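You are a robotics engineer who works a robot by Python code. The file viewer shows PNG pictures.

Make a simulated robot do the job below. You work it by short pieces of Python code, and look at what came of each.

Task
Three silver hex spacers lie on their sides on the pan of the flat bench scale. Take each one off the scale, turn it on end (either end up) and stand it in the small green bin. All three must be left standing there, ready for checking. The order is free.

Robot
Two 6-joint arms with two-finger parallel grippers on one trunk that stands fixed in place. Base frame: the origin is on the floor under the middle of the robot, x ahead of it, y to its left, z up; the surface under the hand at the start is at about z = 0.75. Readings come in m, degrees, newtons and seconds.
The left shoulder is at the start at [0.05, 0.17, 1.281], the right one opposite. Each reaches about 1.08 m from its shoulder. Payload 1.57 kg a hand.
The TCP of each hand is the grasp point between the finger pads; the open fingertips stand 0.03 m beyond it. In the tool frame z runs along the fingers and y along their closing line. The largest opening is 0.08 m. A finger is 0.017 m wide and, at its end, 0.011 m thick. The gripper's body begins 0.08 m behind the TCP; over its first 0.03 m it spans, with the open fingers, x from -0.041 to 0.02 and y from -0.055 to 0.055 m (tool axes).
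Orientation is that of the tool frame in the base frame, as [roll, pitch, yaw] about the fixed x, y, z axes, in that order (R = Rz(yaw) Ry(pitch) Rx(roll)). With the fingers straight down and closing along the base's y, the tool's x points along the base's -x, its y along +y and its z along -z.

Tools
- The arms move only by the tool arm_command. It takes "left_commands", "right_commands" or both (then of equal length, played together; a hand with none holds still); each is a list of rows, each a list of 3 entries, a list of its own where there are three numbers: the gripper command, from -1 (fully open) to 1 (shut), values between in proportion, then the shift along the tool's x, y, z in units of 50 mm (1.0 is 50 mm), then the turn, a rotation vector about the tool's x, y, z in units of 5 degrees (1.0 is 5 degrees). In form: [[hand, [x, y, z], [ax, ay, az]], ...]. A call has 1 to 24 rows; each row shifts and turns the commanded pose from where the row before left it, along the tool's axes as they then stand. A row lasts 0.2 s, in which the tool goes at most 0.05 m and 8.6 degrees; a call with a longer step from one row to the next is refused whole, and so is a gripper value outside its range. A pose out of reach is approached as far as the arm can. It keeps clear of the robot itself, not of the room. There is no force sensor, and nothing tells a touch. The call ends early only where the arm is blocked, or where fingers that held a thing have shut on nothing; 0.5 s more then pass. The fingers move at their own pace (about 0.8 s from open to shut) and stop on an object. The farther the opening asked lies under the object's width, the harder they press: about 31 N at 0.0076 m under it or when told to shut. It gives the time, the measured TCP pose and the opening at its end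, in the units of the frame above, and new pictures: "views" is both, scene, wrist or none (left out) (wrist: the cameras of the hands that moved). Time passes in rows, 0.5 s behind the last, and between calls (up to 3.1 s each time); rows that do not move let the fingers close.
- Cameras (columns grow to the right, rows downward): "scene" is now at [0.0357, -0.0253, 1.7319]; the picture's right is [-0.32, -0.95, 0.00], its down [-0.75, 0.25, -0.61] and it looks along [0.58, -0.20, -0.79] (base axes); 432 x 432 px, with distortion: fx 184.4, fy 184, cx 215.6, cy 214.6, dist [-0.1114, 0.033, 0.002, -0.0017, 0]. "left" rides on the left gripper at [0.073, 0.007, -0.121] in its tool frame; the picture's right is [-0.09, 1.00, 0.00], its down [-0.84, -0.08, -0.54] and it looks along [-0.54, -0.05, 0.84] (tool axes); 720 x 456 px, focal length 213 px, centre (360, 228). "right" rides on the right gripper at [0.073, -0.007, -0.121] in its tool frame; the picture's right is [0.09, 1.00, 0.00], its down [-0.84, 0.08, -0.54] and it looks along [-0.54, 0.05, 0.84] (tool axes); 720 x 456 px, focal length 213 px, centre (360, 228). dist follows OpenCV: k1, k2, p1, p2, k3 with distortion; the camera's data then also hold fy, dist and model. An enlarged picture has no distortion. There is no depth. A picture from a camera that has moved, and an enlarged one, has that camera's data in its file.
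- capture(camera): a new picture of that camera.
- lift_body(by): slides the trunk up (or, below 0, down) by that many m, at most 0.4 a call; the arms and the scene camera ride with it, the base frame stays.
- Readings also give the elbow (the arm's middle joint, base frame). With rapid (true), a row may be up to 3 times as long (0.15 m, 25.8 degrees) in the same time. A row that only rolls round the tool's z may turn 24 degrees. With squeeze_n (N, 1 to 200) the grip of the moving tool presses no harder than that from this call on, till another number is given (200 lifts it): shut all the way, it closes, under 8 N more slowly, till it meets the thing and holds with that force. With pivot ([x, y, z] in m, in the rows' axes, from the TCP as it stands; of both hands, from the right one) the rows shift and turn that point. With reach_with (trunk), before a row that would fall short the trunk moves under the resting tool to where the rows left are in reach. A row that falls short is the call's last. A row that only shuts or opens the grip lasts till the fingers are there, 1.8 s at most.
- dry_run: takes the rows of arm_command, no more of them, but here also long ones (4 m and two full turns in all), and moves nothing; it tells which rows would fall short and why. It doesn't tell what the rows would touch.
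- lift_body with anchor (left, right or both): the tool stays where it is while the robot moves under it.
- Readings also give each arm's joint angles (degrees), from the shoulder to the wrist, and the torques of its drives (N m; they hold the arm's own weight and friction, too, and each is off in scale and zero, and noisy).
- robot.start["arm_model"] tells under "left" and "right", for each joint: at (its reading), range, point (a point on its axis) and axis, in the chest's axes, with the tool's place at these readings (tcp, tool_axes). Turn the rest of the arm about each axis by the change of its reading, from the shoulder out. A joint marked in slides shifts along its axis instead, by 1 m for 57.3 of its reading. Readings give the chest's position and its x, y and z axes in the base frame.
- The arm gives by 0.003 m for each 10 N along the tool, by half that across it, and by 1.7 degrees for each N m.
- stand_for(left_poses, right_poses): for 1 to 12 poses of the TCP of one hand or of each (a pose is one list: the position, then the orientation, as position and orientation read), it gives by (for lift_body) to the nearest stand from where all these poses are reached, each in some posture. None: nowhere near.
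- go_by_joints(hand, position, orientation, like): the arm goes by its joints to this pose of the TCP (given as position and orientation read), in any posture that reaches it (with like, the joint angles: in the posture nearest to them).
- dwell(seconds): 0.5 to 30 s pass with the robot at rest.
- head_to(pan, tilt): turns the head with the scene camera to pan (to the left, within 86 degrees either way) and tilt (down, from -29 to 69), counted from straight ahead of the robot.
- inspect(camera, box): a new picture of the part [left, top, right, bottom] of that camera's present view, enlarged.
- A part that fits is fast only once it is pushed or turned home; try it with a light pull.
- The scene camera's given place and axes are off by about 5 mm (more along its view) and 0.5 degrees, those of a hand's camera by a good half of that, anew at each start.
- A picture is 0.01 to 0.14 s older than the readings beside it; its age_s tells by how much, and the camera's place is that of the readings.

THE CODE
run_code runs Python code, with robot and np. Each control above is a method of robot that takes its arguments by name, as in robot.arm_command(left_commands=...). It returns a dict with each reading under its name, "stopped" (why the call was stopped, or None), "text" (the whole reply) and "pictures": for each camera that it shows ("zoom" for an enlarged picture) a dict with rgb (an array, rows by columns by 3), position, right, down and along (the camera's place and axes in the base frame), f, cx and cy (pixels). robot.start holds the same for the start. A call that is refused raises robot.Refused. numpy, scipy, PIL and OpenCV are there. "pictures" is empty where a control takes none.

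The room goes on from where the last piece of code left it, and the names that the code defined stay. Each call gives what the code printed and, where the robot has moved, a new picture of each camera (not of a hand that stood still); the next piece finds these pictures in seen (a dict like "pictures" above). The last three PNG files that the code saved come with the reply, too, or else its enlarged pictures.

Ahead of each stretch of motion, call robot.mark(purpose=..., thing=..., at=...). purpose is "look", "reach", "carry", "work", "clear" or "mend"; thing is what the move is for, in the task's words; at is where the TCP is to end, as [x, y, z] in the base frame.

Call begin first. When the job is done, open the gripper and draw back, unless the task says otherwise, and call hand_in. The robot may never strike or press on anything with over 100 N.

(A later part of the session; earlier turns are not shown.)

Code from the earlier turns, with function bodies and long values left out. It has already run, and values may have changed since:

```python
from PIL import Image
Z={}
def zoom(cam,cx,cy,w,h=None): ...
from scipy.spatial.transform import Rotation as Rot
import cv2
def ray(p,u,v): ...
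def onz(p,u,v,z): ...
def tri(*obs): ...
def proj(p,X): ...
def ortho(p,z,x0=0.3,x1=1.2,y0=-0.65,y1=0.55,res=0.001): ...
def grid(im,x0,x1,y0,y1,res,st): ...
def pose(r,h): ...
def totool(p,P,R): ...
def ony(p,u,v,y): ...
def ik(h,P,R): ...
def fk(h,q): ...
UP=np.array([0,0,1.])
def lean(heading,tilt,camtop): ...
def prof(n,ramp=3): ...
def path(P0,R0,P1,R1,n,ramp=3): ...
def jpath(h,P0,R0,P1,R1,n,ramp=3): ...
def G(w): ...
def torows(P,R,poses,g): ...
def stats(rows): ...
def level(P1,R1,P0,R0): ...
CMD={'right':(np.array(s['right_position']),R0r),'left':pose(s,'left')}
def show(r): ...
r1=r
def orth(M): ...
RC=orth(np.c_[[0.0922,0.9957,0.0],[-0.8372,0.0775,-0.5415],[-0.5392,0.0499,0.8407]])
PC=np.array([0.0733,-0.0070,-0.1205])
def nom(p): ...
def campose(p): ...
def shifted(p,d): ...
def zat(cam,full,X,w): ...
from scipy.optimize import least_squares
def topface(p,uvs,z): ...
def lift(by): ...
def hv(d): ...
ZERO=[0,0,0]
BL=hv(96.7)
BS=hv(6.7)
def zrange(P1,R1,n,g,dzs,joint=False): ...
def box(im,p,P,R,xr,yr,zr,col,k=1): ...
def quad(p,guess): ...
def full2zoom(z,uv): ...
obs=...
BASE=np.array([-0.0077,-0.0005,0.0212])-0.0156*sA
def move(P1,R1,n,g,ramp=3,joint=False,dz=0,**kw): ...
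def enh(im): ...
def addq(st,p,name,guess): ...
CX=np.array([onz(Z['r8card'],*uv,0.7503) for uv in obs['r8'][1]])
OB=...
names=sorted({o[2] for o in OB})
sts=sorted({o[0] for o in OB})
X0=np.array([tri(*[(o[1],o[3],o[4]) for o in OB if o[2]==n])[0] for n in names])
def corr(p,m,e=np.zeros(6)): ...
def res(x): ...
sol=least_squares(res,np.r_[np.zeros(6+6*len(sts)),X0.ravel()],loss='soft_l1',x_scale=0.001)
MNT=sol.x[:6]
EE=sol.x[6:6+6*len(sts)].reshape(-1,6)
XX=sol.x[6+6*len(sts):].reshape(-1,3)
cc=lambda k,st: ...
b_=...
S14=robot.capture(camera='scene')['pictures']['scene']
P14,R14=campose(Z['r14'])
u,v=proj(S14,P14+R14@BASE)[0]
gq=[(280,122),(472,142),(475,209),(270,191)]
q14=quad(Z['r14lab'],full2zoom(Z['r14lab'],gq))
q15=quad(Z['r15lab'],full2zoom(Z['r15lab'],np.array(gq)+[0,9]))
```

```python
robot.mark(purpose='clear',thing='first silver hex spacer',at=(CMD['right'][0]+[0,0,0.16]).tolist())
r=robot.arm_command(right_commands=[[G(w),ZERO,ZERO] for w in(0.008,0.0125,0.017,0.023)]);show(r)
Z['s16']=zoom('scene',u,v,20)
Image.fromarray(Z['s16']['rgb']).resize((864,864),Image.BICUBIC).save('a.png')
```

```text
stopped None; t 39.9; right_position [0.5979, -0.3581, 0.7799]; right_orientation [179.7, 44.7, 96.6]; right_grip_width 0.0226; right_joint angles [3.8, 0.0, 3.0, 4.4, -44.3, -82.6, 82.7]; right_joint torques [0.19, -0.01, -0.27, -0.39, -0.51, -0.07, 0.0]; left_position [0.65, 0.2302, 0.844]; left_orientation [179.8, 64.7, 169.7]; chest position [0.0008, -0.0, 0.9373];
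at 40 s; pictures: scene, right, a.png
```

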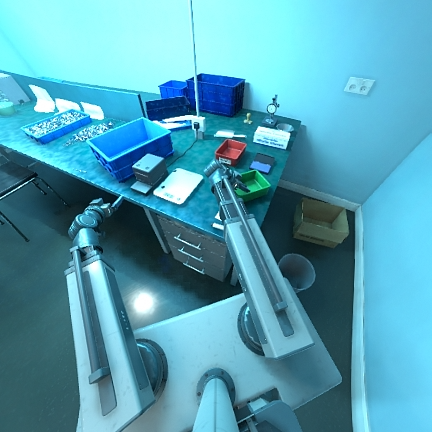

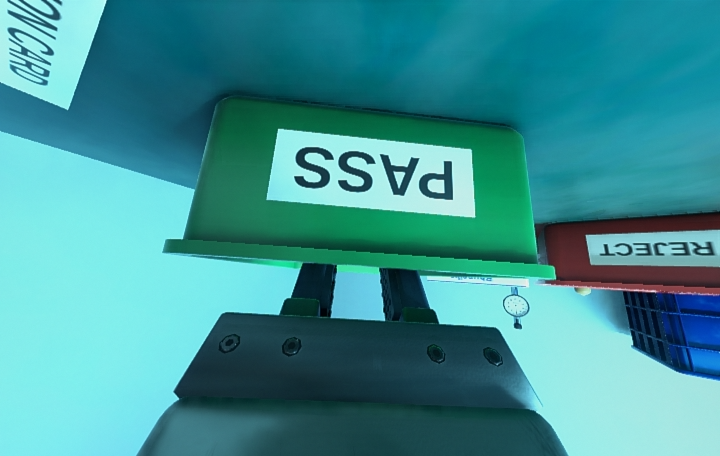

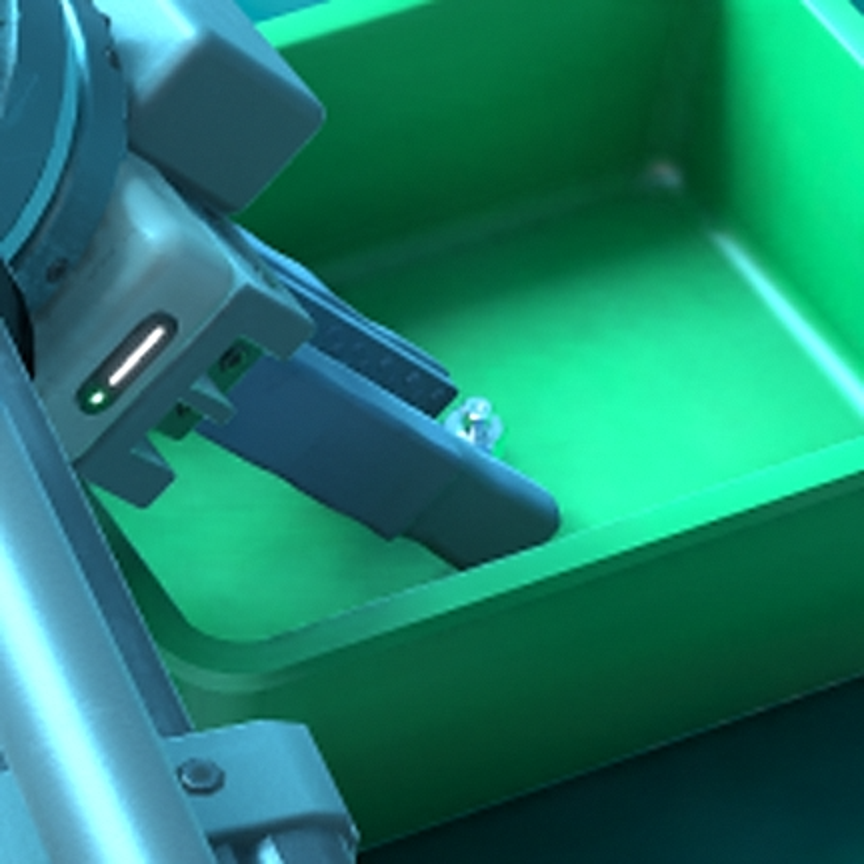

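```python
r=lift(0.14)
Z['r17']=robot.capture(camera='right')['pictures']['right']
Z['r17A']=zat('right',Z['r17'],[0.599,-0.378,0.766],120)
def sync(r,p):
    Pc,Rc=campose(p);Pr,Rr=pose(r,'right');CMD['right']=((Pc+Pr)/2,orth(Rc+Rr))
sync(r,Z['r17'])
cB,hB=topface(cc('r2B',2),[(250,312),(287,364),(487,243),(455,194)],0.778)[:2]
cC,hC=topface(cc('r2C',2),[(276,279),(298,315),(459,262),(435,229)],0.778)[:2]
print(cB,hB,cC,hC, onz(cc('r8',8),521,85,0.773),onz(cc('r8',8),593,211,0.773))
LOWT=np.array([-0.008,0,0.030])
RB=lean(hB,55,True);PB=np.r_[cB[:2],0.7685]+0.003*hv(hB)-RB@LOWT
ps=path(*CMD['right'],level(PB,RB,*CMD['right']),RB,16)
for P_,R_ in ps:print(P_+R_@[0,0,.03],P_+R_@PC,ik('right',P_,R_))
print(stats(torows(*CMD['right'],ps,0)),zrange(PB,RB,16,G(0.023),list(range(-8,9))))
Image.fromarray(Z['r17A']['rgb'][::-1,::-1]).save('a.png')
```

```text
stopped None; t 42.1; right_position [0.5965, -0.3589, 0.9213]; right_orientation [179.7, 44.8, 96.6]; right_grip_width 0.0224; right_joint angles [3.8, 0.0, 3.0, 4.4, -44.3, -82.6, 82.7]; right_joint torques [-0.27, -0.01, -0.22, 0.12, -0.74, 0.06, 0.03]; left_position [0.6509, 0.2294, 0.9838]; left_orientation [179.8, 64.8, 169.7]; chest position [0.0006, -0.0007, 1.078]; 
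[0.7372 0.0068 0.778 ] -74.84092995678303 [ 0.8422 -0.0716  0.778 ] -84.22498703960356 [0.7368 0.0087 0.773 ] [ 0.8428 -0.0706  0.773 ]
[ 0.6045 -0.3717  0.8923] [ 0.579 -0.218  0.954] [ -3.67     0.535  -41.9169 -82.9323  82.1868   1.0769]
[ 0.6124 -0.3553  0.879 ] [ 0.5872 -0.2073  0.9534] [ -3.5257   0.5449 -37.2125 -83.7552  81.2957   1.0769]
[ 0.6236 -0.3288  0.8616] [ 0.5993 -0.1912  0.9541] [ -3.319    0.5599 -30.1889 -85.0954  80.0996   1.0769]
[ 0.6343 -0.3004  0.8476] [ 0.6113 -0.1753  0.9567] [ -3.123    0.5749 -23.201  -86.5443  79.0801   1.0769]
[ 0.6445 -0.2705  0.8371] [ 0.6233 -0.1599  0.9611] [ -2.937    0.5899 -16.2424 -88.0808  78.2442   1.0769]
[ 0.6542 -0.2397  0.8302] [ 0.6353 -0.1452  0.9673] [ -2.7602   0.6049  -9.3049 -89.6837  77.597    1.0769]
[ 0.6636 -0.2082  0.8272] [ 0.6474 -0.1313  0.9752] [ -2.5919   0.6199  -2.379  -91.3313  77.1417   1.0769]
[ 0.6726 -0.1767  0.8281] [ 0.6596 -0.1185  0.9847] [ -2.4316   0.6349   4.5459 -93.0021  76.8798   1.0769]
[ 0.6816 -0.1456  0.8328] [ 0.6719 -0.107   0.9955] [ -2.2788   0.6499  11.4805 -94.6745  76.8116   1.0769]
[ 0.6904 -0.1153  0.8412] [ 0.6844 -0.0969  1.0077] [ -2.1328   0.6649  18.4359 -96.3272  76.9354   1.0769]
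[ 0.6993 -0.0863  0.8533] [ 0.6972 -0.0884  1.0208] [ -1.9932   0.6799  25.4223 -97.939   77.2483   1.0769]
[ 0.7083 -0.0591  0.8689] [ 0.7102 -0.0816  1.0349] [ -1.8597   0.6949  32.449  -99.4894  77.7456   1.0769]
[ 0.7174 -0.034   0.8876] [ 0.7236 -0.0765  1.0496] [  -1.7319    0.7099   39.5238 -100.9582   78.4206    1.0769]
[ 0.7269 -0.0114  0.9093] [ 0.7373 -0.0733  1.0647] [  -1.6093    0.725    46.6525 -102.3262   79.2644    1.0769]
[0.7335 0.0021 0.9252] [ 0.7466 -0.0722  1.0748] [  -1.5304    0.735    51.4368 -103.173    79.9154    1.0769]
[0.7368 0.0083 0.9336] [ 0.7513 -0.0719  1.0799] [  -1.4917    0.74     53.8387 -103.575    80.266     1.0769]
(16, np.float64(0.030349853308384286), np.float64(7.146100409003711)) [-2, -1, 0, 1]
at 42 s; pictures: scene, right, left, a.png
```

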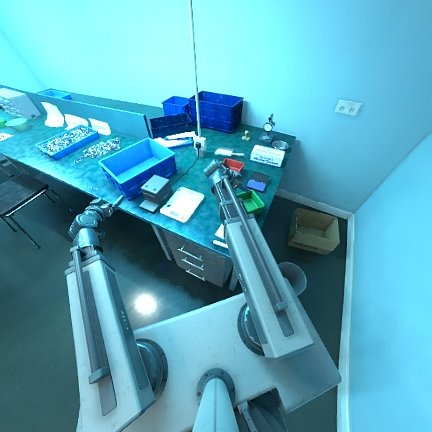

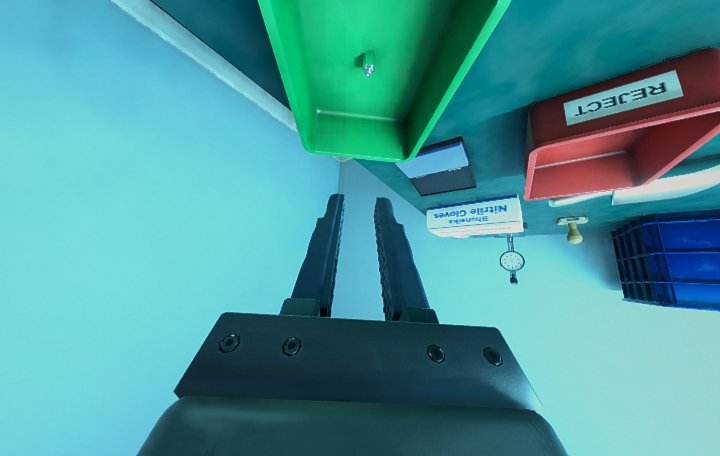

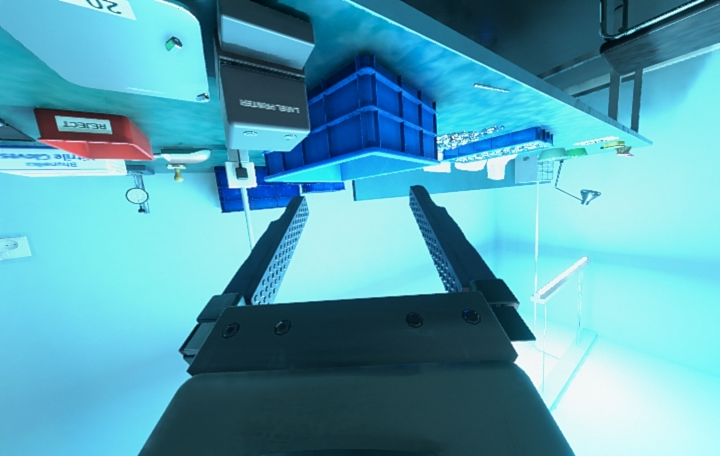

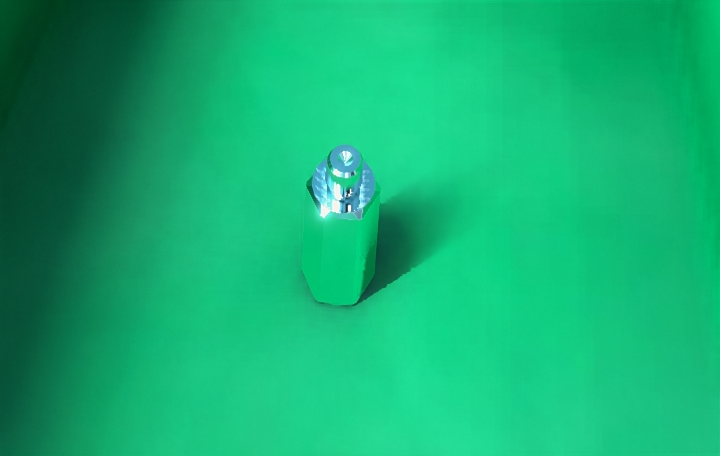

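```python
def okrows(P0,R0,ps,g):return 'every row' in robot.dry_run(right_commands=torows(P0,R0,ps,g))['text']
def centre(f):
    c=next(c for c in(0,-1,1,-2,2,-3,3) if f(c));e=[]
    for sg in(-1,1):
        lo,hi=c,c+sg*6
        for _ in range(5):
            m=(lo+hi)/2
            if f(m):lo=m
            else:hi=m
        e.append(lo)
    return e
def swing(P1,R1,n,g,ramp=3,**kw):
    P0,R0=CMD['right'];P1=level(P1,R1,P0,R0);ps=path(P0,R0,P1,R1,n,ramp);ts=prof(n,ramp)
    mk=lambda z0,z1:[(P+[0,0,(z0+(z1-z0)*t)/1000],R) for (P,R),t in zip(ps,ts)]
    e0=centre(lambda z:okrows(P0,R0,mk(z,z)[:4],g));z0=np.mean(e0)
    e1=centre(lambda z:okrows(P0,R0,mk(z0,z),g));z1=np.mean(e1);print('bands',e0,e1)
    r=robot.arm_command(right_commands=torows(P0,R0,mk(z0,z1),g),views='wrist',**kw);show(r)
    bad=[l for l in r['text'].split('\n') if 'reach' in l]
    if bad or r['stopped']:
        sync(r,r['pictures']['right']);raise RuntimeError(str(bad)+str(r['stopped']))
    CMD['right']=(P1,R1);return r
robot.mark(purpose='reach',thing='second silver hex spacer',at=PB.tolist())
r18=swing(PB,RB,16,G(0.023))
Z['r18']=r18['pictures']['right'];Pc,Rc=campose(Z['r18']);print(PB,Pc)
Z['r18B']=zoom('right',360,235,160)
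Image.fromarray(Z['r18B']['rgb']).save('a.png')
print(proj(corr(Z['r18B'],MNT),cB))
```

```text
bands [-2.4375, 2.25] [-2.4375, 1.125]
stopped None; t 45.9; right_position [0.7442, -0.0143, 0.9495]; right_orientation [180.0, -54.6, 104.8]; right_grip_width 0.0224; right_joint angles [1.5, 0.0, 9.1, 10.3, 53.5, -103.2, 80.4]; right_joint torques [-0.09, 0.0, -0.31, -0.23, 0.84, -0.04, 0.04]; left_position [0.6508, 0.2297, 0.9838]; left_orientation [179.8, 64.8, 169.7]; chest position [0.0009, -0.0006, 1.0781]; 
[ 0.7432 -0.0154  0.7923] [ 0.7457 -0.0159  0.9494]
[[319.1313 326.4527]]
at 46 s; pictures: scene, right, a.png
```

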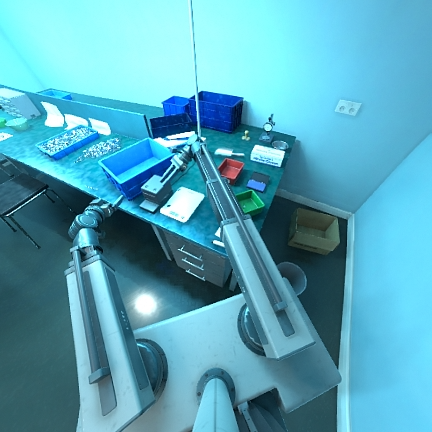

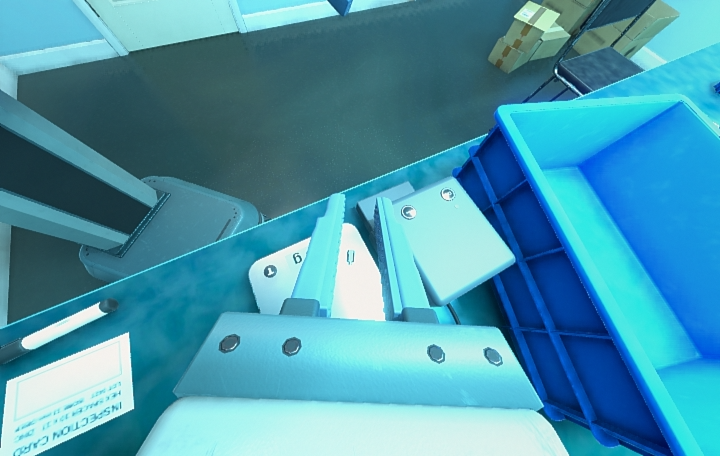

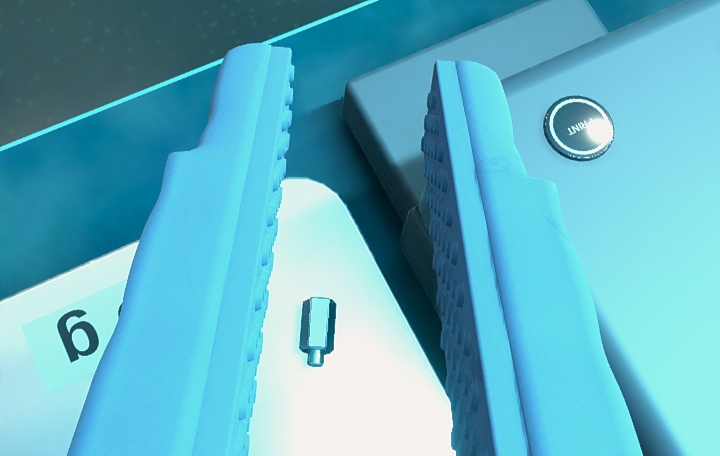

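```python
r19=lift(-0.132)
Z['r19']=robot.capture(camera='right')['pictures']['right'];Z['l19']=robot.capture(camera='left')['pictures']['left']
Z['r19B']=zoom('right',360,215,100);Z['l19B']=zat('left',Z['l19'],[0.737,0.008,0.79],100)
Image.fromarray(np.hstack([Z['r19B']['rgb'],Z['l19B']['rgb']])).save('a.png')
print(campose(Z['r19'])[0])
```

```text
stopped None; t 47.9; right_position [0.7449, -0.0152, 0.8182]; right_orientation [180.0, -54.6, 104.7]; right_grip_width 0.0224; right_joint angles [1.4, 0.0, 9.1, 10.3, 53.5, -103.1, 80.4]; right_joint torques [-0.33, 0.01, -0.67, -0.53, 0.79, -0.14, 0.02]; left_position [0.6507, 0.2284, 0.8509]; left_orientation [179.8, 64.8, 169.7]; chest position [0.0011, 0.0011, 0.9469]; 
[ 0.7478 -0.016   0.8167]
at 48 s; pictures: scene, right, left, a.png
```

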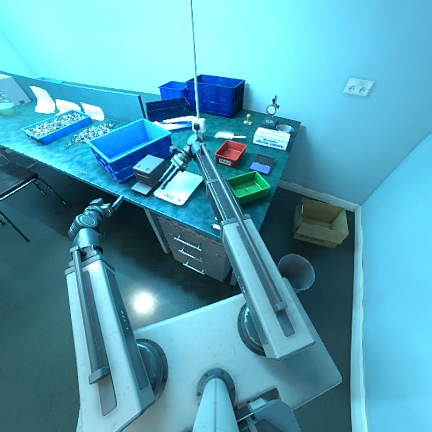

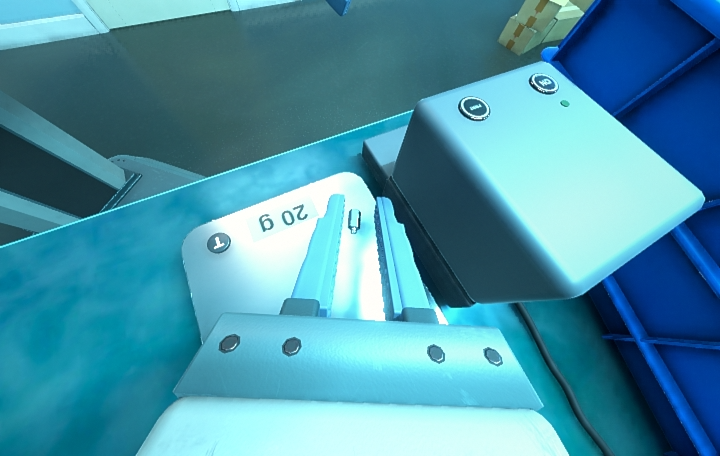

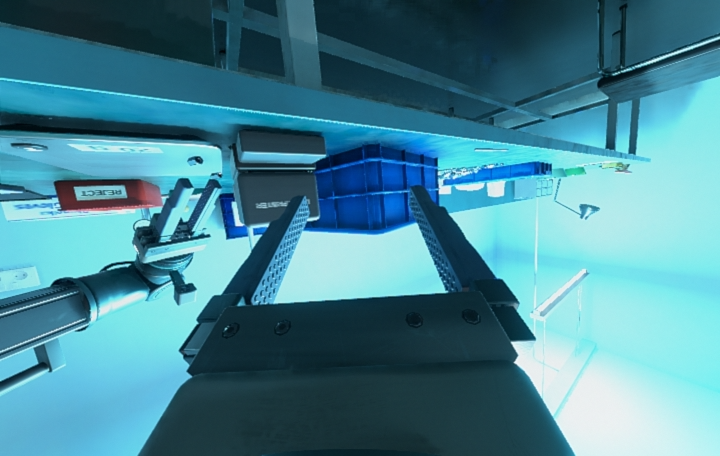

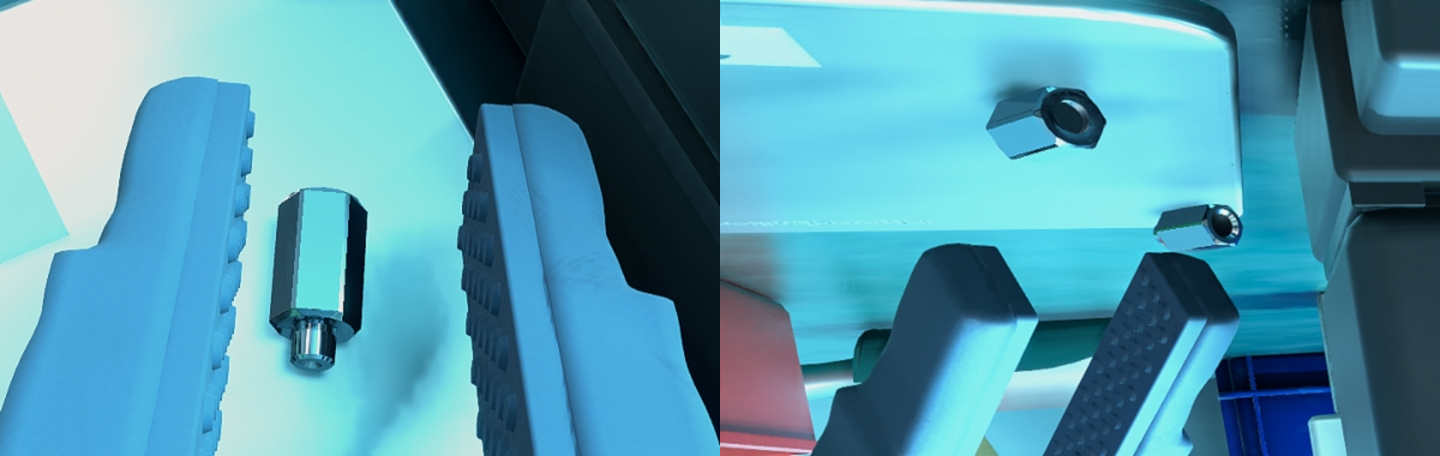

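```python
def rel(a,b,pts,top):
    P,R=campose(a);T={}
    for k,(u,v) in pts.items():
        X,e=tri((a,*u),(b,*v));o,d=ray(a,*u);T[k]=o+d*((X-o)@d);print(k,T[k],e,R.T@(T[k]-P))
    zt=np.mean([T[k][2] for k in T if k.startswith('top')])
    c,h,*rest=topface(a,top,zt);print('centre',c,h,rest,'tool heading',np.degrees(np.arctan2(R[1,1],R[0,1]))-90)
    up=P+R@[0.007,-0.0005,0.0275];lo=P+R@[-0.009,-0.0005,0.0275]
    print('model: upper corner s',(up-c)@hv(h)+0.0085,'lat',(c-lo)@R[:,1],'gap',lo[2]-(zt-0.01))
    up=(T['f+']+T['n+'])/2
    print('stereo: upper corner s',(up-c)@hv(h)+0.0085,'lat',(c-up)@R[:,1],'gap',T['f-'][2]-(zt-0.01))
    return c,h
rel(Z['r19B'],Z['l19B'],{'f+':((481,104),(468,318)),'n+':((250,85),(318,318)),'f-':((461,236),(426,253)),'top1':((302,191),(337,143)),'top2':((349,194),(374,148)),'top3':((293,307),(290,159)),'side':((270,321),(266,128))},[(302,191),(349,194),(342,312),(293,307)])
```

```text
f+ [0.7526 0.0132 0.8056] [0.8, 0.8] [0.0066 0.012  0.0285]
n+ [0.729  0.0069 0.8056] [0.8, 0.8] [ 0.0066 -0.0124  0.0284]
f- [0.7549 0.0041 0.7927] [0.9, 0.9] [-0.0094  0.012   0.0284]
top1 [0.7345 0.0114 0.7762] [0.9, 0.9] [-0.0157 -0.0059  0.0478]
top2 [0.7402 0.0128 0.7765] [0.9, 0.9] [-0.0154 -0.0001  0.0476]
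top3 [ 0.7385 -0.0038  0.7765] [0.8, 0.8] [-0.0245 -0.006   0.0348]
side [ 0.7359 -0.0045  0.7715] [0.9, 0.9] [-0.0286 -0.0086  0.0377]
centre [0.7393 0.0045 0.7764] -75.25299718953538 [np.float64(0.015661374038341076), np.float64(0.0058178982509404075), np.float64(0.005894788963218796)] tool heading -75.28755956881643
model: upper corner s 0.0040239495159001245 lat -0.0025375605432599087 gap 0.027002700824041215
stereo: upper corner s 0.00348767259111329 lat -0.0028501692399350727 gap 0.02621370632426756
at 48 s; pictures: none, as the robot has not moved
```

```python
P0,R0=CMD['right']
move(P0-0.0011*hv(hB)-0.0028*R0[:,1],R0,1,G(0.023))
r=lift(-0.0263)
Z['r20B']=zoom('right',360,215,100);Z['l20B']=zoom('left',198,182,70)
Image.fromarray(np.hstack([Z['r20B']['rgb'],Z['l20B']['rgb']])).save('a.png')
```

```text
stopped None; t 48.5; right_position [0.7425, -0.0132, 0.8175]; right_orientation [180.0, -54.7, 104.6]; right_grip_width 0.0224; right_joint angles [1.3, 0.0, 9.0, 10.3, 53.6, -103.0, 80.5]; right_joint torques [-0.27, 0.0, 0.31, -0.15, 0.75, -0.07, 0.01]; left_position [0.6507, 0.2283, 0.8508]; left_orientation [179.8, 64.8, 169.7]; chest position [0.001, 0.0011, 0.9469]; 
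stopped None; t 49.4; right_position [0.742, -0.0149, 0.7922]; right_orientation [180.0, -54.9, 104.8]; right_grip_width 0.0224; right_joint angles [1.4, 0.0, 9.1, 10.3, 53.8, -103.2, 80.5]; right_joint torques [-0.19, -0.01, 0.26, 0.36, -0.45, 0.19, 0.0]; left_position [0.6498, 0.2297, 0.8245]; left_orientation [179.9, 64.9, 169.8]; chest position [0.0006, 0.0012, 0.9192];
at 49 s; pictures: scene, right, left, a.png
```

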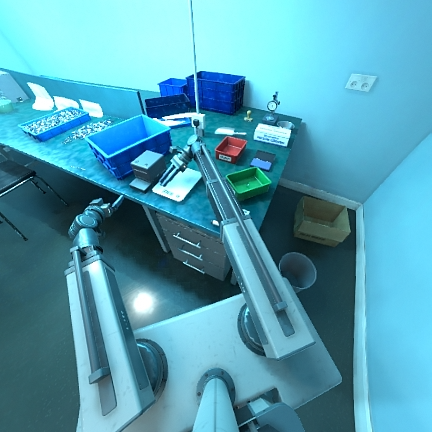

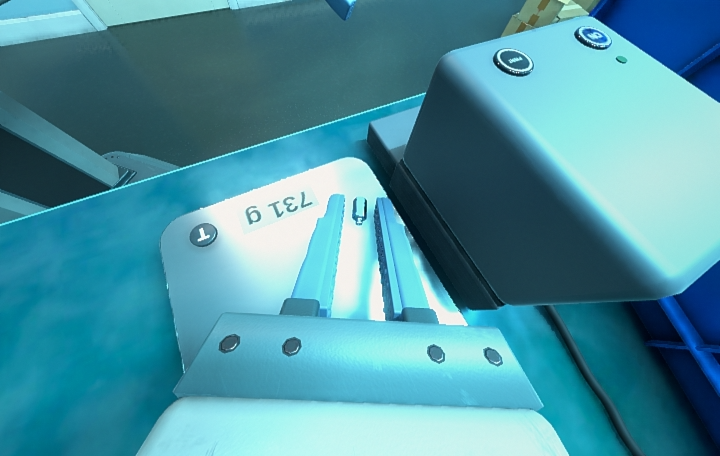

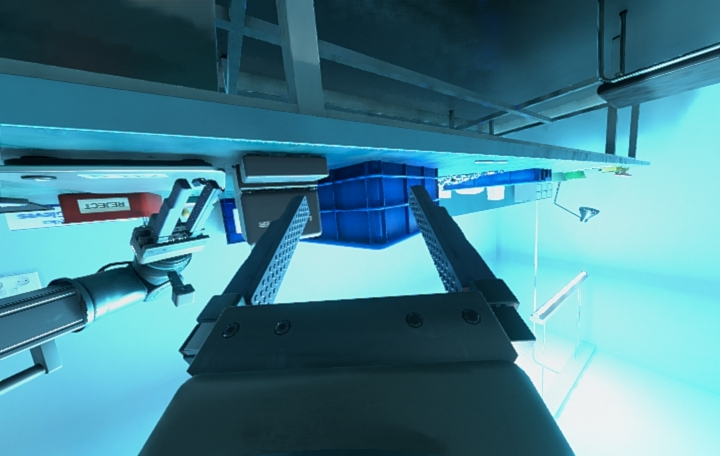

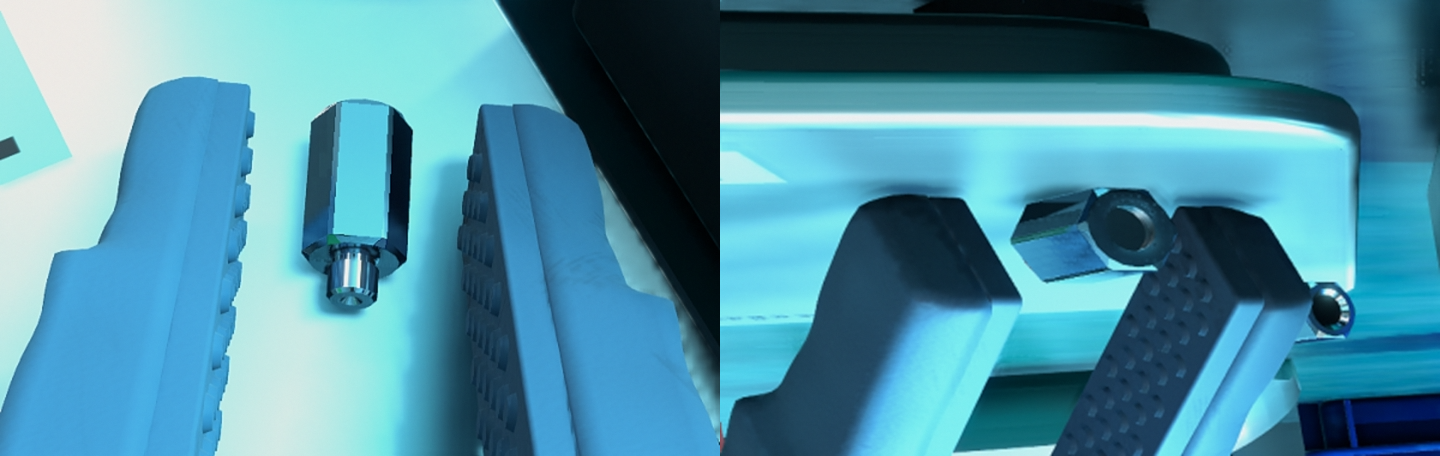

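```python
r=robot.arm_command(right_commands=[[1,ZERO,ZERO]]);show(r)
Z['r21B']=zoom('right',360,215,100);Z['l21B']=zoom('left',198,182,70)
Image.fromarray(np.hstack([Z['r21B']['rgb'],Z['l21B']['rgb']])).save('a.png')
assert 0.009<r['right_grip_width']<0.0115
BINC=np.array([0.6006,-0.3757,0.756])
BASET=np.array([0.0015,0,0.0364])
RpB=lean(96.7,34.5,False);spotB=BINC-0.04*BL+0.02*BS;PpB=spotB-RpB@BASET
robot.mark(purpose='carry',thing='second silver hex spacer',at=PpB.tolist())
r22=lift(0.175)
Z['r22B']=zoom('right',360,215,100);Z['l22B']=zoom('left',198,182,70)
sync(r22,Z['r22B'])
Image.fromarray(np.hstack([Z['r22B']['rgb'],Z['l22B']['rgb']])).save('b.png')
ps=path(*CMD['right'],level(PpB,RpB,*CMD['right']),RpB,22,4)
for P_,R_ in ps[::2]:print(P_+R_@BASET,ik('right',P_,R_))
```

```text
stopped None; t 50.2; right_position [0.7418, -0.0142, 0.7922]; right_orientation [-179.9, -54.9, 104.7]; right_grip_width 0.0104; right_joint angles [1.4, 0.0, 9.1, 10.3, 53.8, -103.2, 80.5]; right_joint torques [-0.01, 0.01, 0.54, 0.61, -0.21, 0.07, 0.01]; left_position [0.6499, 0.2296, 0.8244]; left_orientation [179.8, 64.8, 169.7]; chest position [0.0006, 0.0012, 0.9192]; 
stopped None; t 52.8; right_position [0.743, -0.0146, 0.9656]; right_orientation [-179.8, -54.7, 104.6]; right_grip_width 0.0104; right_joint angles [1.4, 0.0, 9.1, 10.3, 53.6, -103.2, 80.5]; right_joint torques [0.43, 0.0, 0.04, 0.12, 0.76, -0.22, -0.03]; left_position [0.6489, 0.2312, 1.0003]; left_orientation [179.9, 64.9, 169.7]; chest position [0.0014, -0.0008, 1.0936]; 
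[0.7342 0.0112 0.9417] [  -1.465     0.7373   52.4239 -103.1395   80.383     1.0927]
[ 0.7268 -0.0101  0.9213] [  -1.9162    0.7255   46.4646 -102.3371   79.3651    1.0927]
[ 0.7154 -0.0482  0.8926] [  -2.6693    0.7067   37.0055 -100.8009   77.8466    1.0927]
[ 0.7044 -0.0906  0.8691] [ -3.4633   0.6881  27.6511 -98.9598  76.5099   1.0927]
[ 0.6937 -0.1365  0.8517] [ -4.3014   0.6696  18.4076 -96.8281  75.4061   1.0927]
[ 0.6829 -0.1847  0.8407] [ -5.1869   0.6513   9.2719 -94.4281  74.5849   1.0927]
[ 0.672  -0.2343  0.8365] [ -6.1235   0.6331   0.2314 -91.7903  74.0935   1.0927]
[ 0.6605 -0.284   0.8391] [ -7.1153   0.6151  -8.7372 -88.9535  73.9781   1.0927]
[ 0.6484 -0.3329  0.8486] [ -8.1665   0.5973 -17.6671 -85.9646  74.2844   1.0927]
[ 0.6355 -0.3798  0.8646] [ -9.2819   0.5797 -26.6009 -82.8799  75.0582   1.0927]
[ 0.6269 -0.4077  0.8777] [-10.0139   0.5688 -32.2087 -80.9321  75.8001   1.0927]
at 53 s; pictures: scene, right, left, a.png, b.png
```

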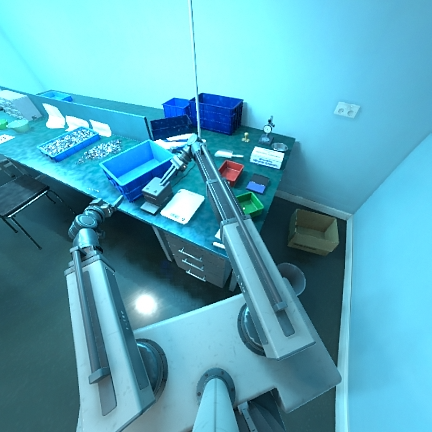

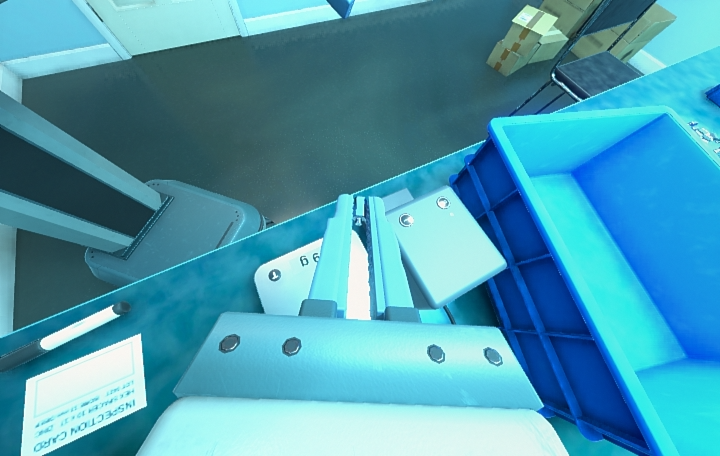

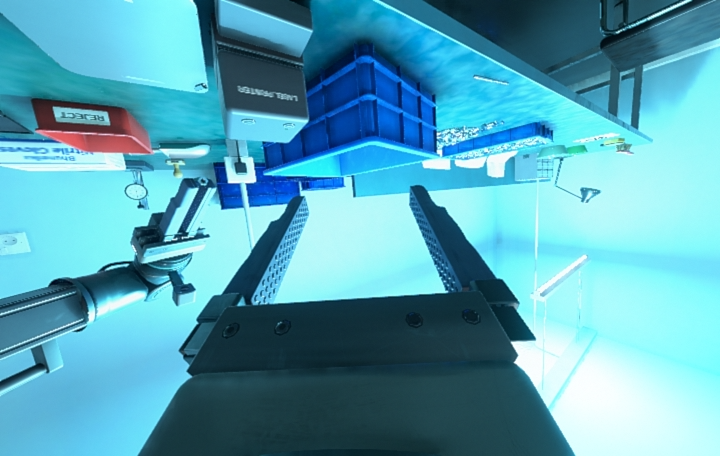

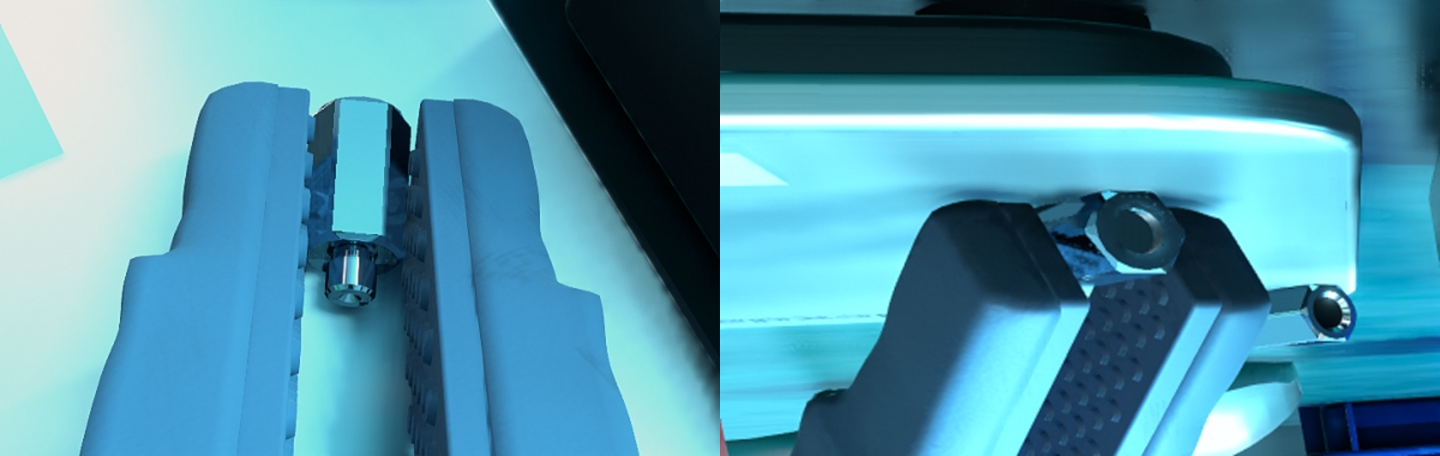

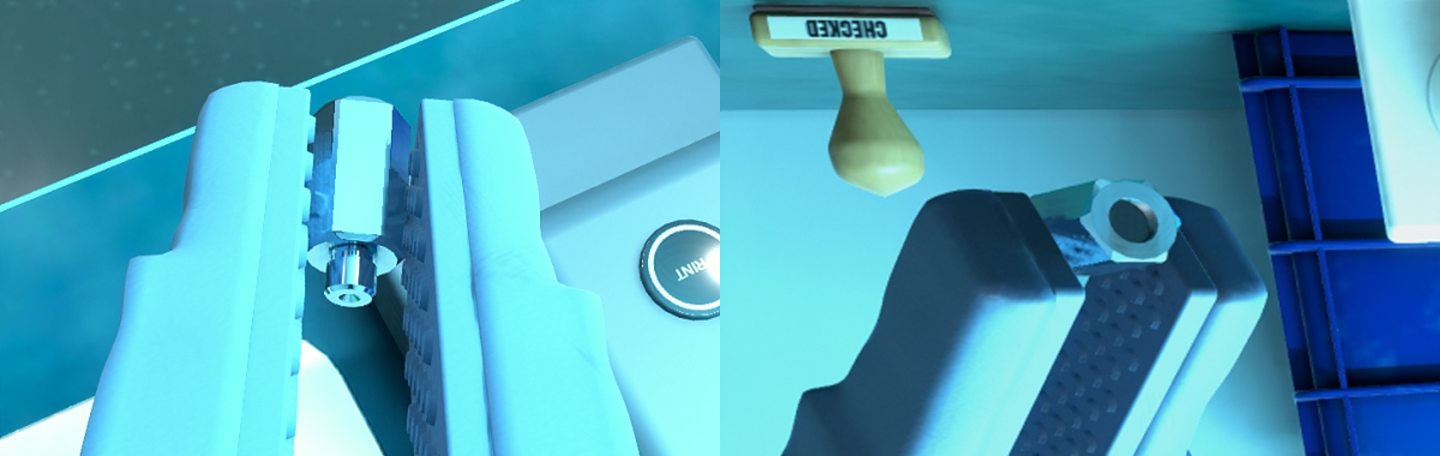

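```python
r23=swing(PpB,RpB,24,1,ramp=4)
Z['r23']=r23['pictures']['right'];Z['r23B']=zoom('right',360,215,100)
Z['r23bin']=zat('right',Z['r23'],BINC+[0,0,0.03],300)
def overlay(p,pts):
    im=p['rgb'].copy()
    for uv in proj(corr(p,MNT),np.array(pts)):cv2.drawMarker(im,tuple(np.round(uv).astype(int).tolist()),(255,0,0),0,9,1)
    return im
Pc,Rc=campose(Z['r23']);b_=Pc+Rc@BASET;print(spotB,b_,ik('right',Pc,Rc))
f_=np.r_[b_[:2],0.756]
Image.fromarray(np.hstack([Z['r23B']['rgb'],overlay(Z['r23bin'],[f_,f_+0.028*BS,f_-0.028*BS]+[BINC+i*0.058*BS+j*0.081*BL+[0,0,k] for i in(1,-1) for j in(1,-1) for k in(0,0.054)])])).save('a.png')
```

```text
bands [-3.0, 2.8125] [-3.5625, 0.75]
stopped None; t 57.2; right_position [0.6424, -0.3391, 0.8889]; right_orientation [-179.2, 21.8, 97.9]; right_grip_width 0.0104; right_joint angles [8.7, 0.0, 4.9, 6.0, -21.0, -84.5, 74.5]; right_joint torques [0.56, 0.0, -0.02, -0.2, -0.34, 0.03, -0.06]; left_position [0.649, 0.2312, 1.0007]; left_orientation [179.8, 64.9, 169.7]; chest position [0.0012, -0.001, 1.0941]; 
Traceback (most recent call last):
  File "code43", line 2, in <module>
    r23=swing(PpB,RpB,24,1,ramp=4)
  File "code38", line 21, in swing
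    sync(r,r['pictures']['right']);raise RuntimeError(str(bad)+str(r['stopped']))
                                   ^^^^^^^^^^^^^^^^^^^^^^^^^^^^^^^^^^^^^^^^^^^^^^
RuntimeError: ["right hand out of reach, approached as far as the arm can: row 20 (row 20: the arm can't take that pose from this posture; short by 0.01 m and 2.0 degrees)"]None
at 57 s; pictures: scene, right
```

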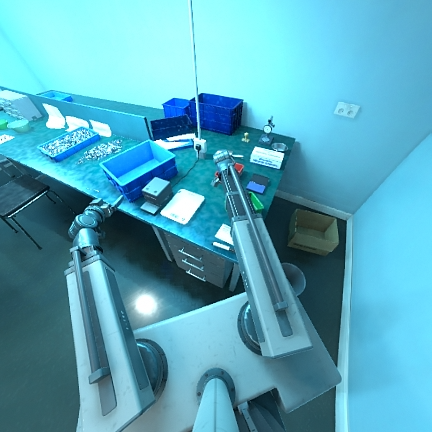

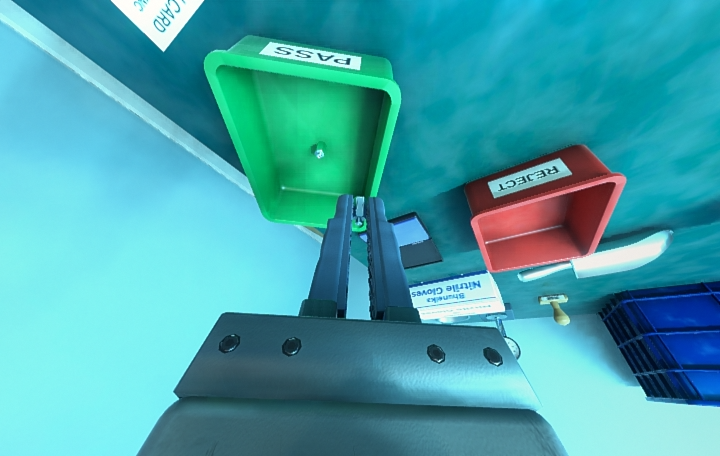

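```python
r23=swing(PpB,RpB,6,1,ramp=3)
Z['r23']=r23['pictures']['right'];Z['r23B']=zoom('right',360,215,100)
Z['r23bin']=zat('right',Z['r23'],BINC+[0,0,0.03],300)
def overlay(p,pts):
    im=p['rgb'].copy()
    for uv in proj(corr(p,MNT),np.array(pts)):cv2.drawMarker(im,tuple(np.round(uv).astype(int).tolist()),(255,0,0),0,9,1)
    return im
Pc,Rc=campose(Z['r23']);b_=Pc+Rc@BASET;print(spotB,b_,ik('right',Pc,Rc))
f_=np.r_[b_[:2],0.756]
Image.fromarray(np.hstack([Z['r23B']['rgb'],overlay(Z['r23bin'],[f_,f_+0.028*BS,f_-0.028*BS]+[BINC+i*0.058*BS+j*0.081*BL+[0,0,k] for i in(1,-1) for j in(1,-1) for k in(0,0.054)])])).save('a.png')
```

```text
bands [-3.375, 1.5] [-3.5625, 2.0625]
stopped None; t 58.9; right_position [0.6226, -0.3959, 0.9128]; right_orientation [-179.7, 34.6, 97.2]; right_grip_width 0.0104; right_joint angles [10.3, 0.0, 4.3, 5.3, -33.4, -80.6, 75.6]; right_joint torques [-0.42, -0.01, 0.07, 0.15, -0.61, 0.03, -0.05]; left_position [0.649, 0.231, 1.0008]; left_orientation [179.8, 64.9, 169.7]; chest position [0.0012, -0.0011, 1.0941]; 
[ 0.6251 -0.4131  0.756 ] [ 0.6262 -0.4138  0.882 ] [-10.1442   0.5686 -33.5122 -80.7259  75.751    1.0939]
at 59 s; pictures: scene, right, a.png
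```

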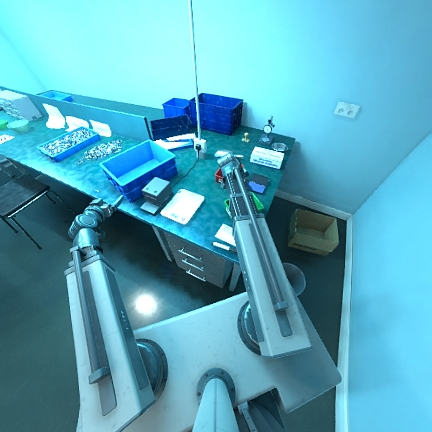

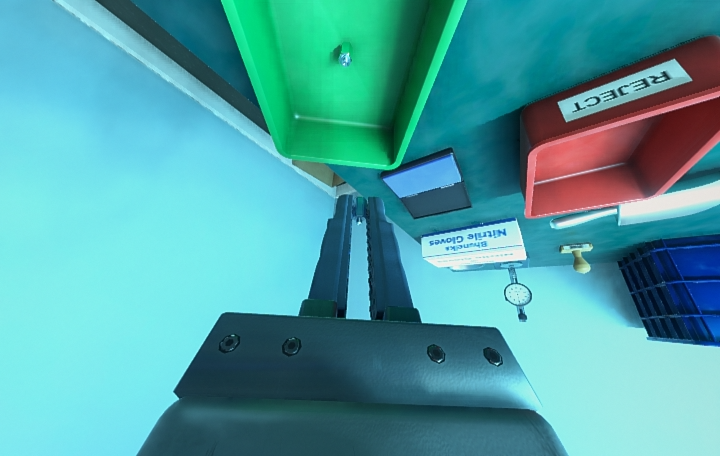

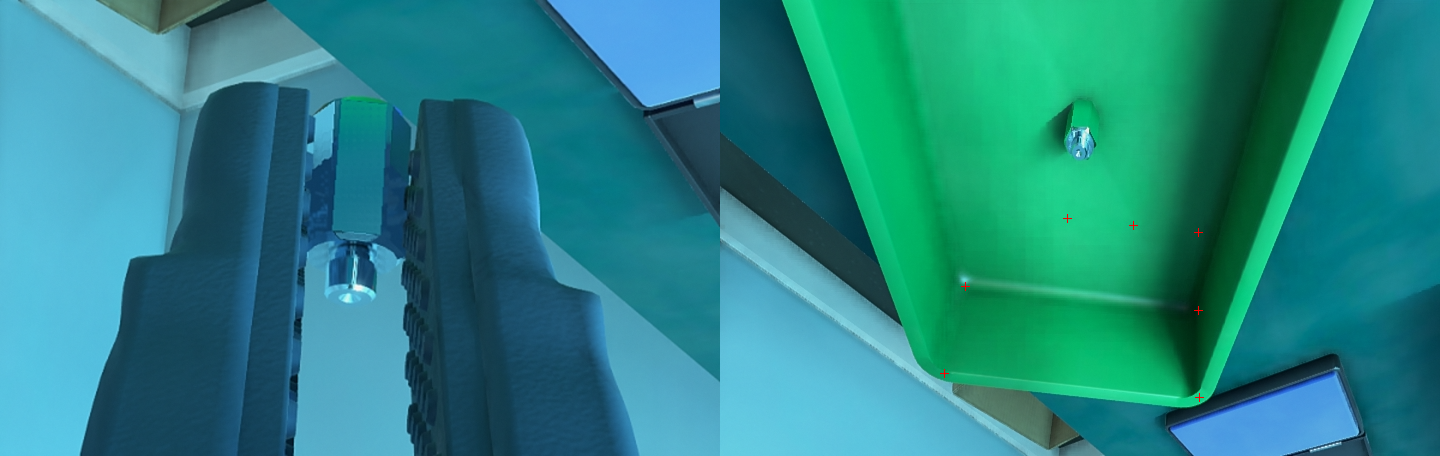

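```python
r24=lift(-0.127)
Z['r24B']=zoom('right',360,205,100)
Image.fromarray(Z['r24B']['rgb'][::-1,::-1]).resize((1440,912),Image.BICUBIC).save('a.png')
print(campose(Z['r24B'])[0])
```

```text
stopped None; t 60.8; right_position [0.6233, -0.3946, 0.7846]; right_orientation [179.9, 34.6, 96.8]; right_grip_width 0.0104; right_joint angles [10.2, 0.0, 4.2, 5.3, -33.4, -80.3, 75.9]; right_joint torques [0.67, 0.0, -0.12, -0.04, -0.3, 0.01, -0.06]; left_position [0.6498, 0.2302, 0.8733]; left_orientation [179.8, 65.0, 169.7]; chest position [0.0, 0.0004, 0.9671]; 
[ 0.6247 -0.3944  0.7856]
at 61 s; pictures: scene, right, left, a.png
```

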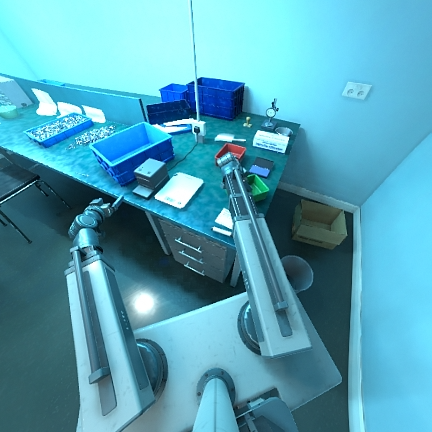

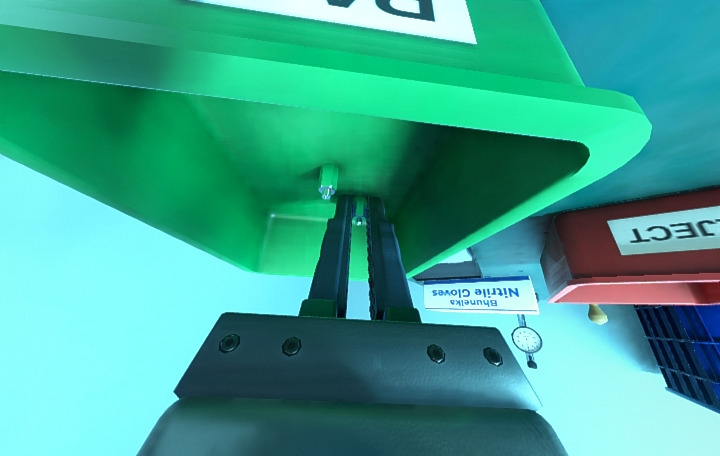

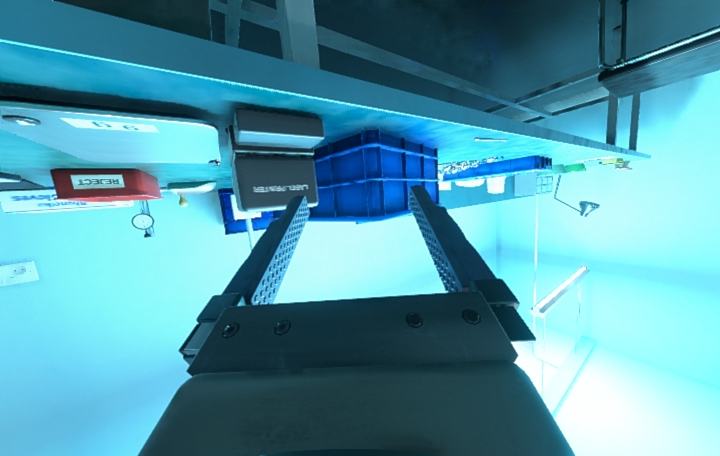

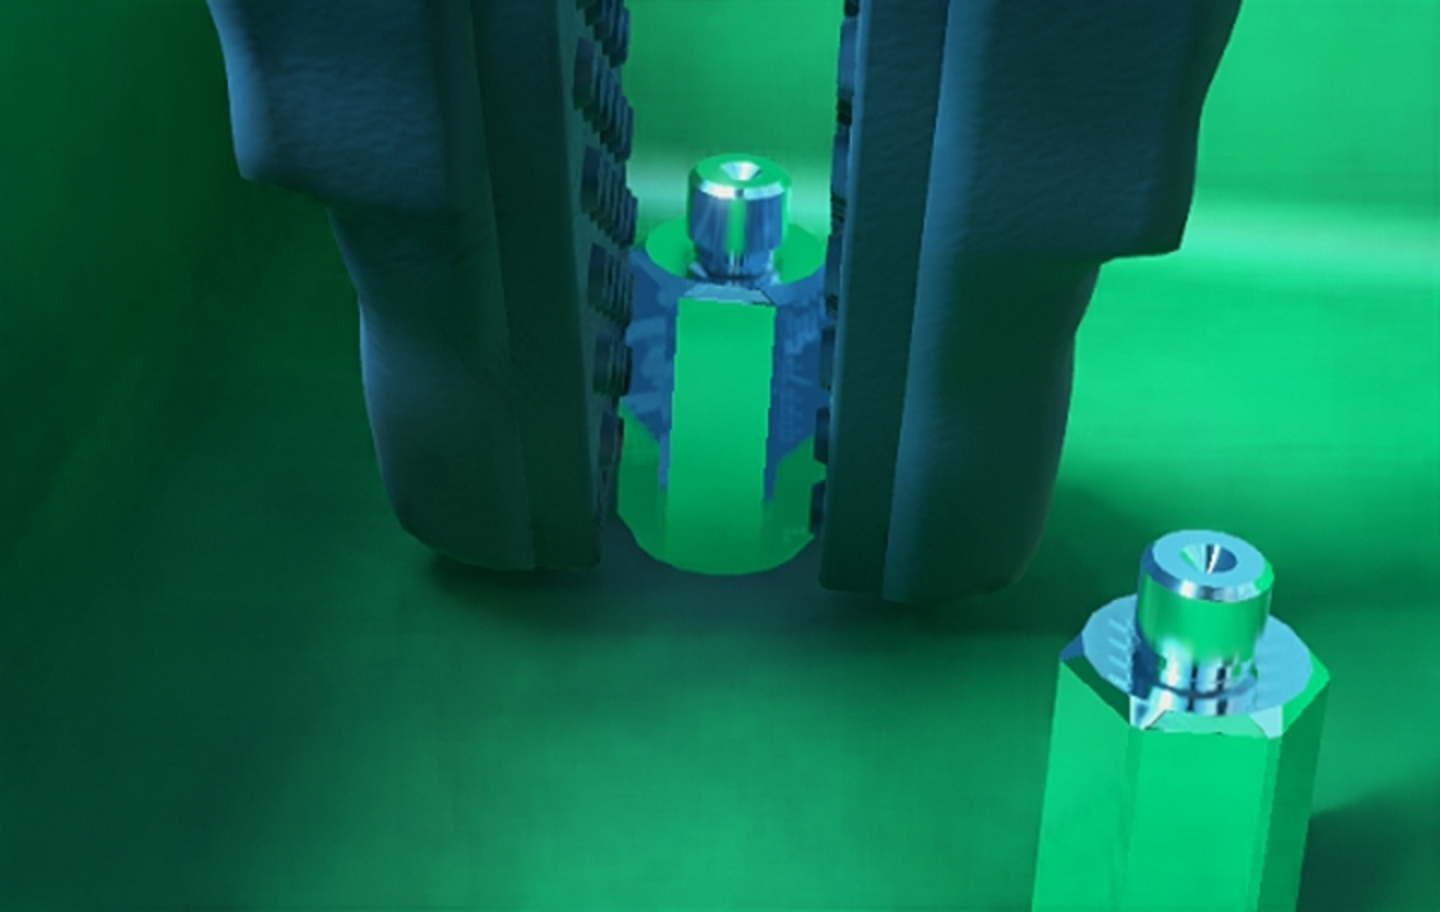

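```python
a=Z['r24B'];XA,e=tri((a,117,177),(Z['r23bin'],358.5,154));print(XA,e)
dA=(XA-a['position'])@a['along'];print(dA)
o,d=ray(a,350,370.5)
for dep in(dA*67/52,0.1605):print(dep,o+d*dep/(d@a['along']))
print(tri((Z['r20B'],337,103),(Z['l20B'],388,267)),tri((Z['r20B'],329,233),(Z['l20B'],322,282)))
X=tri((Z['r20B'],329,233),(Z['l20B'],322,282))[0];Xs=onz(Z['r20B'],351,299,X[2]-0.005);print((Xs-Z['r20B']['position'])@Z['r20B']['along'])
```

```text
[ 0.6003 -0.3803  0.7781] [0.4, 0.4]
0.1273194089904435
0.16404616158384064 [ 0.6272 -0.4156  0.7773]
0.1605 [ 0.6266 -0.4124  0.7787]
(array([0.7333, 0.0118, 0.7758]), [0.1, 0.1]) (array([ 0.7374, -0.0034,  0.776 ]), [0.2, 0.2])
0.1637423744044522
at 61 s; pictures: none, as the robot has not moved
```

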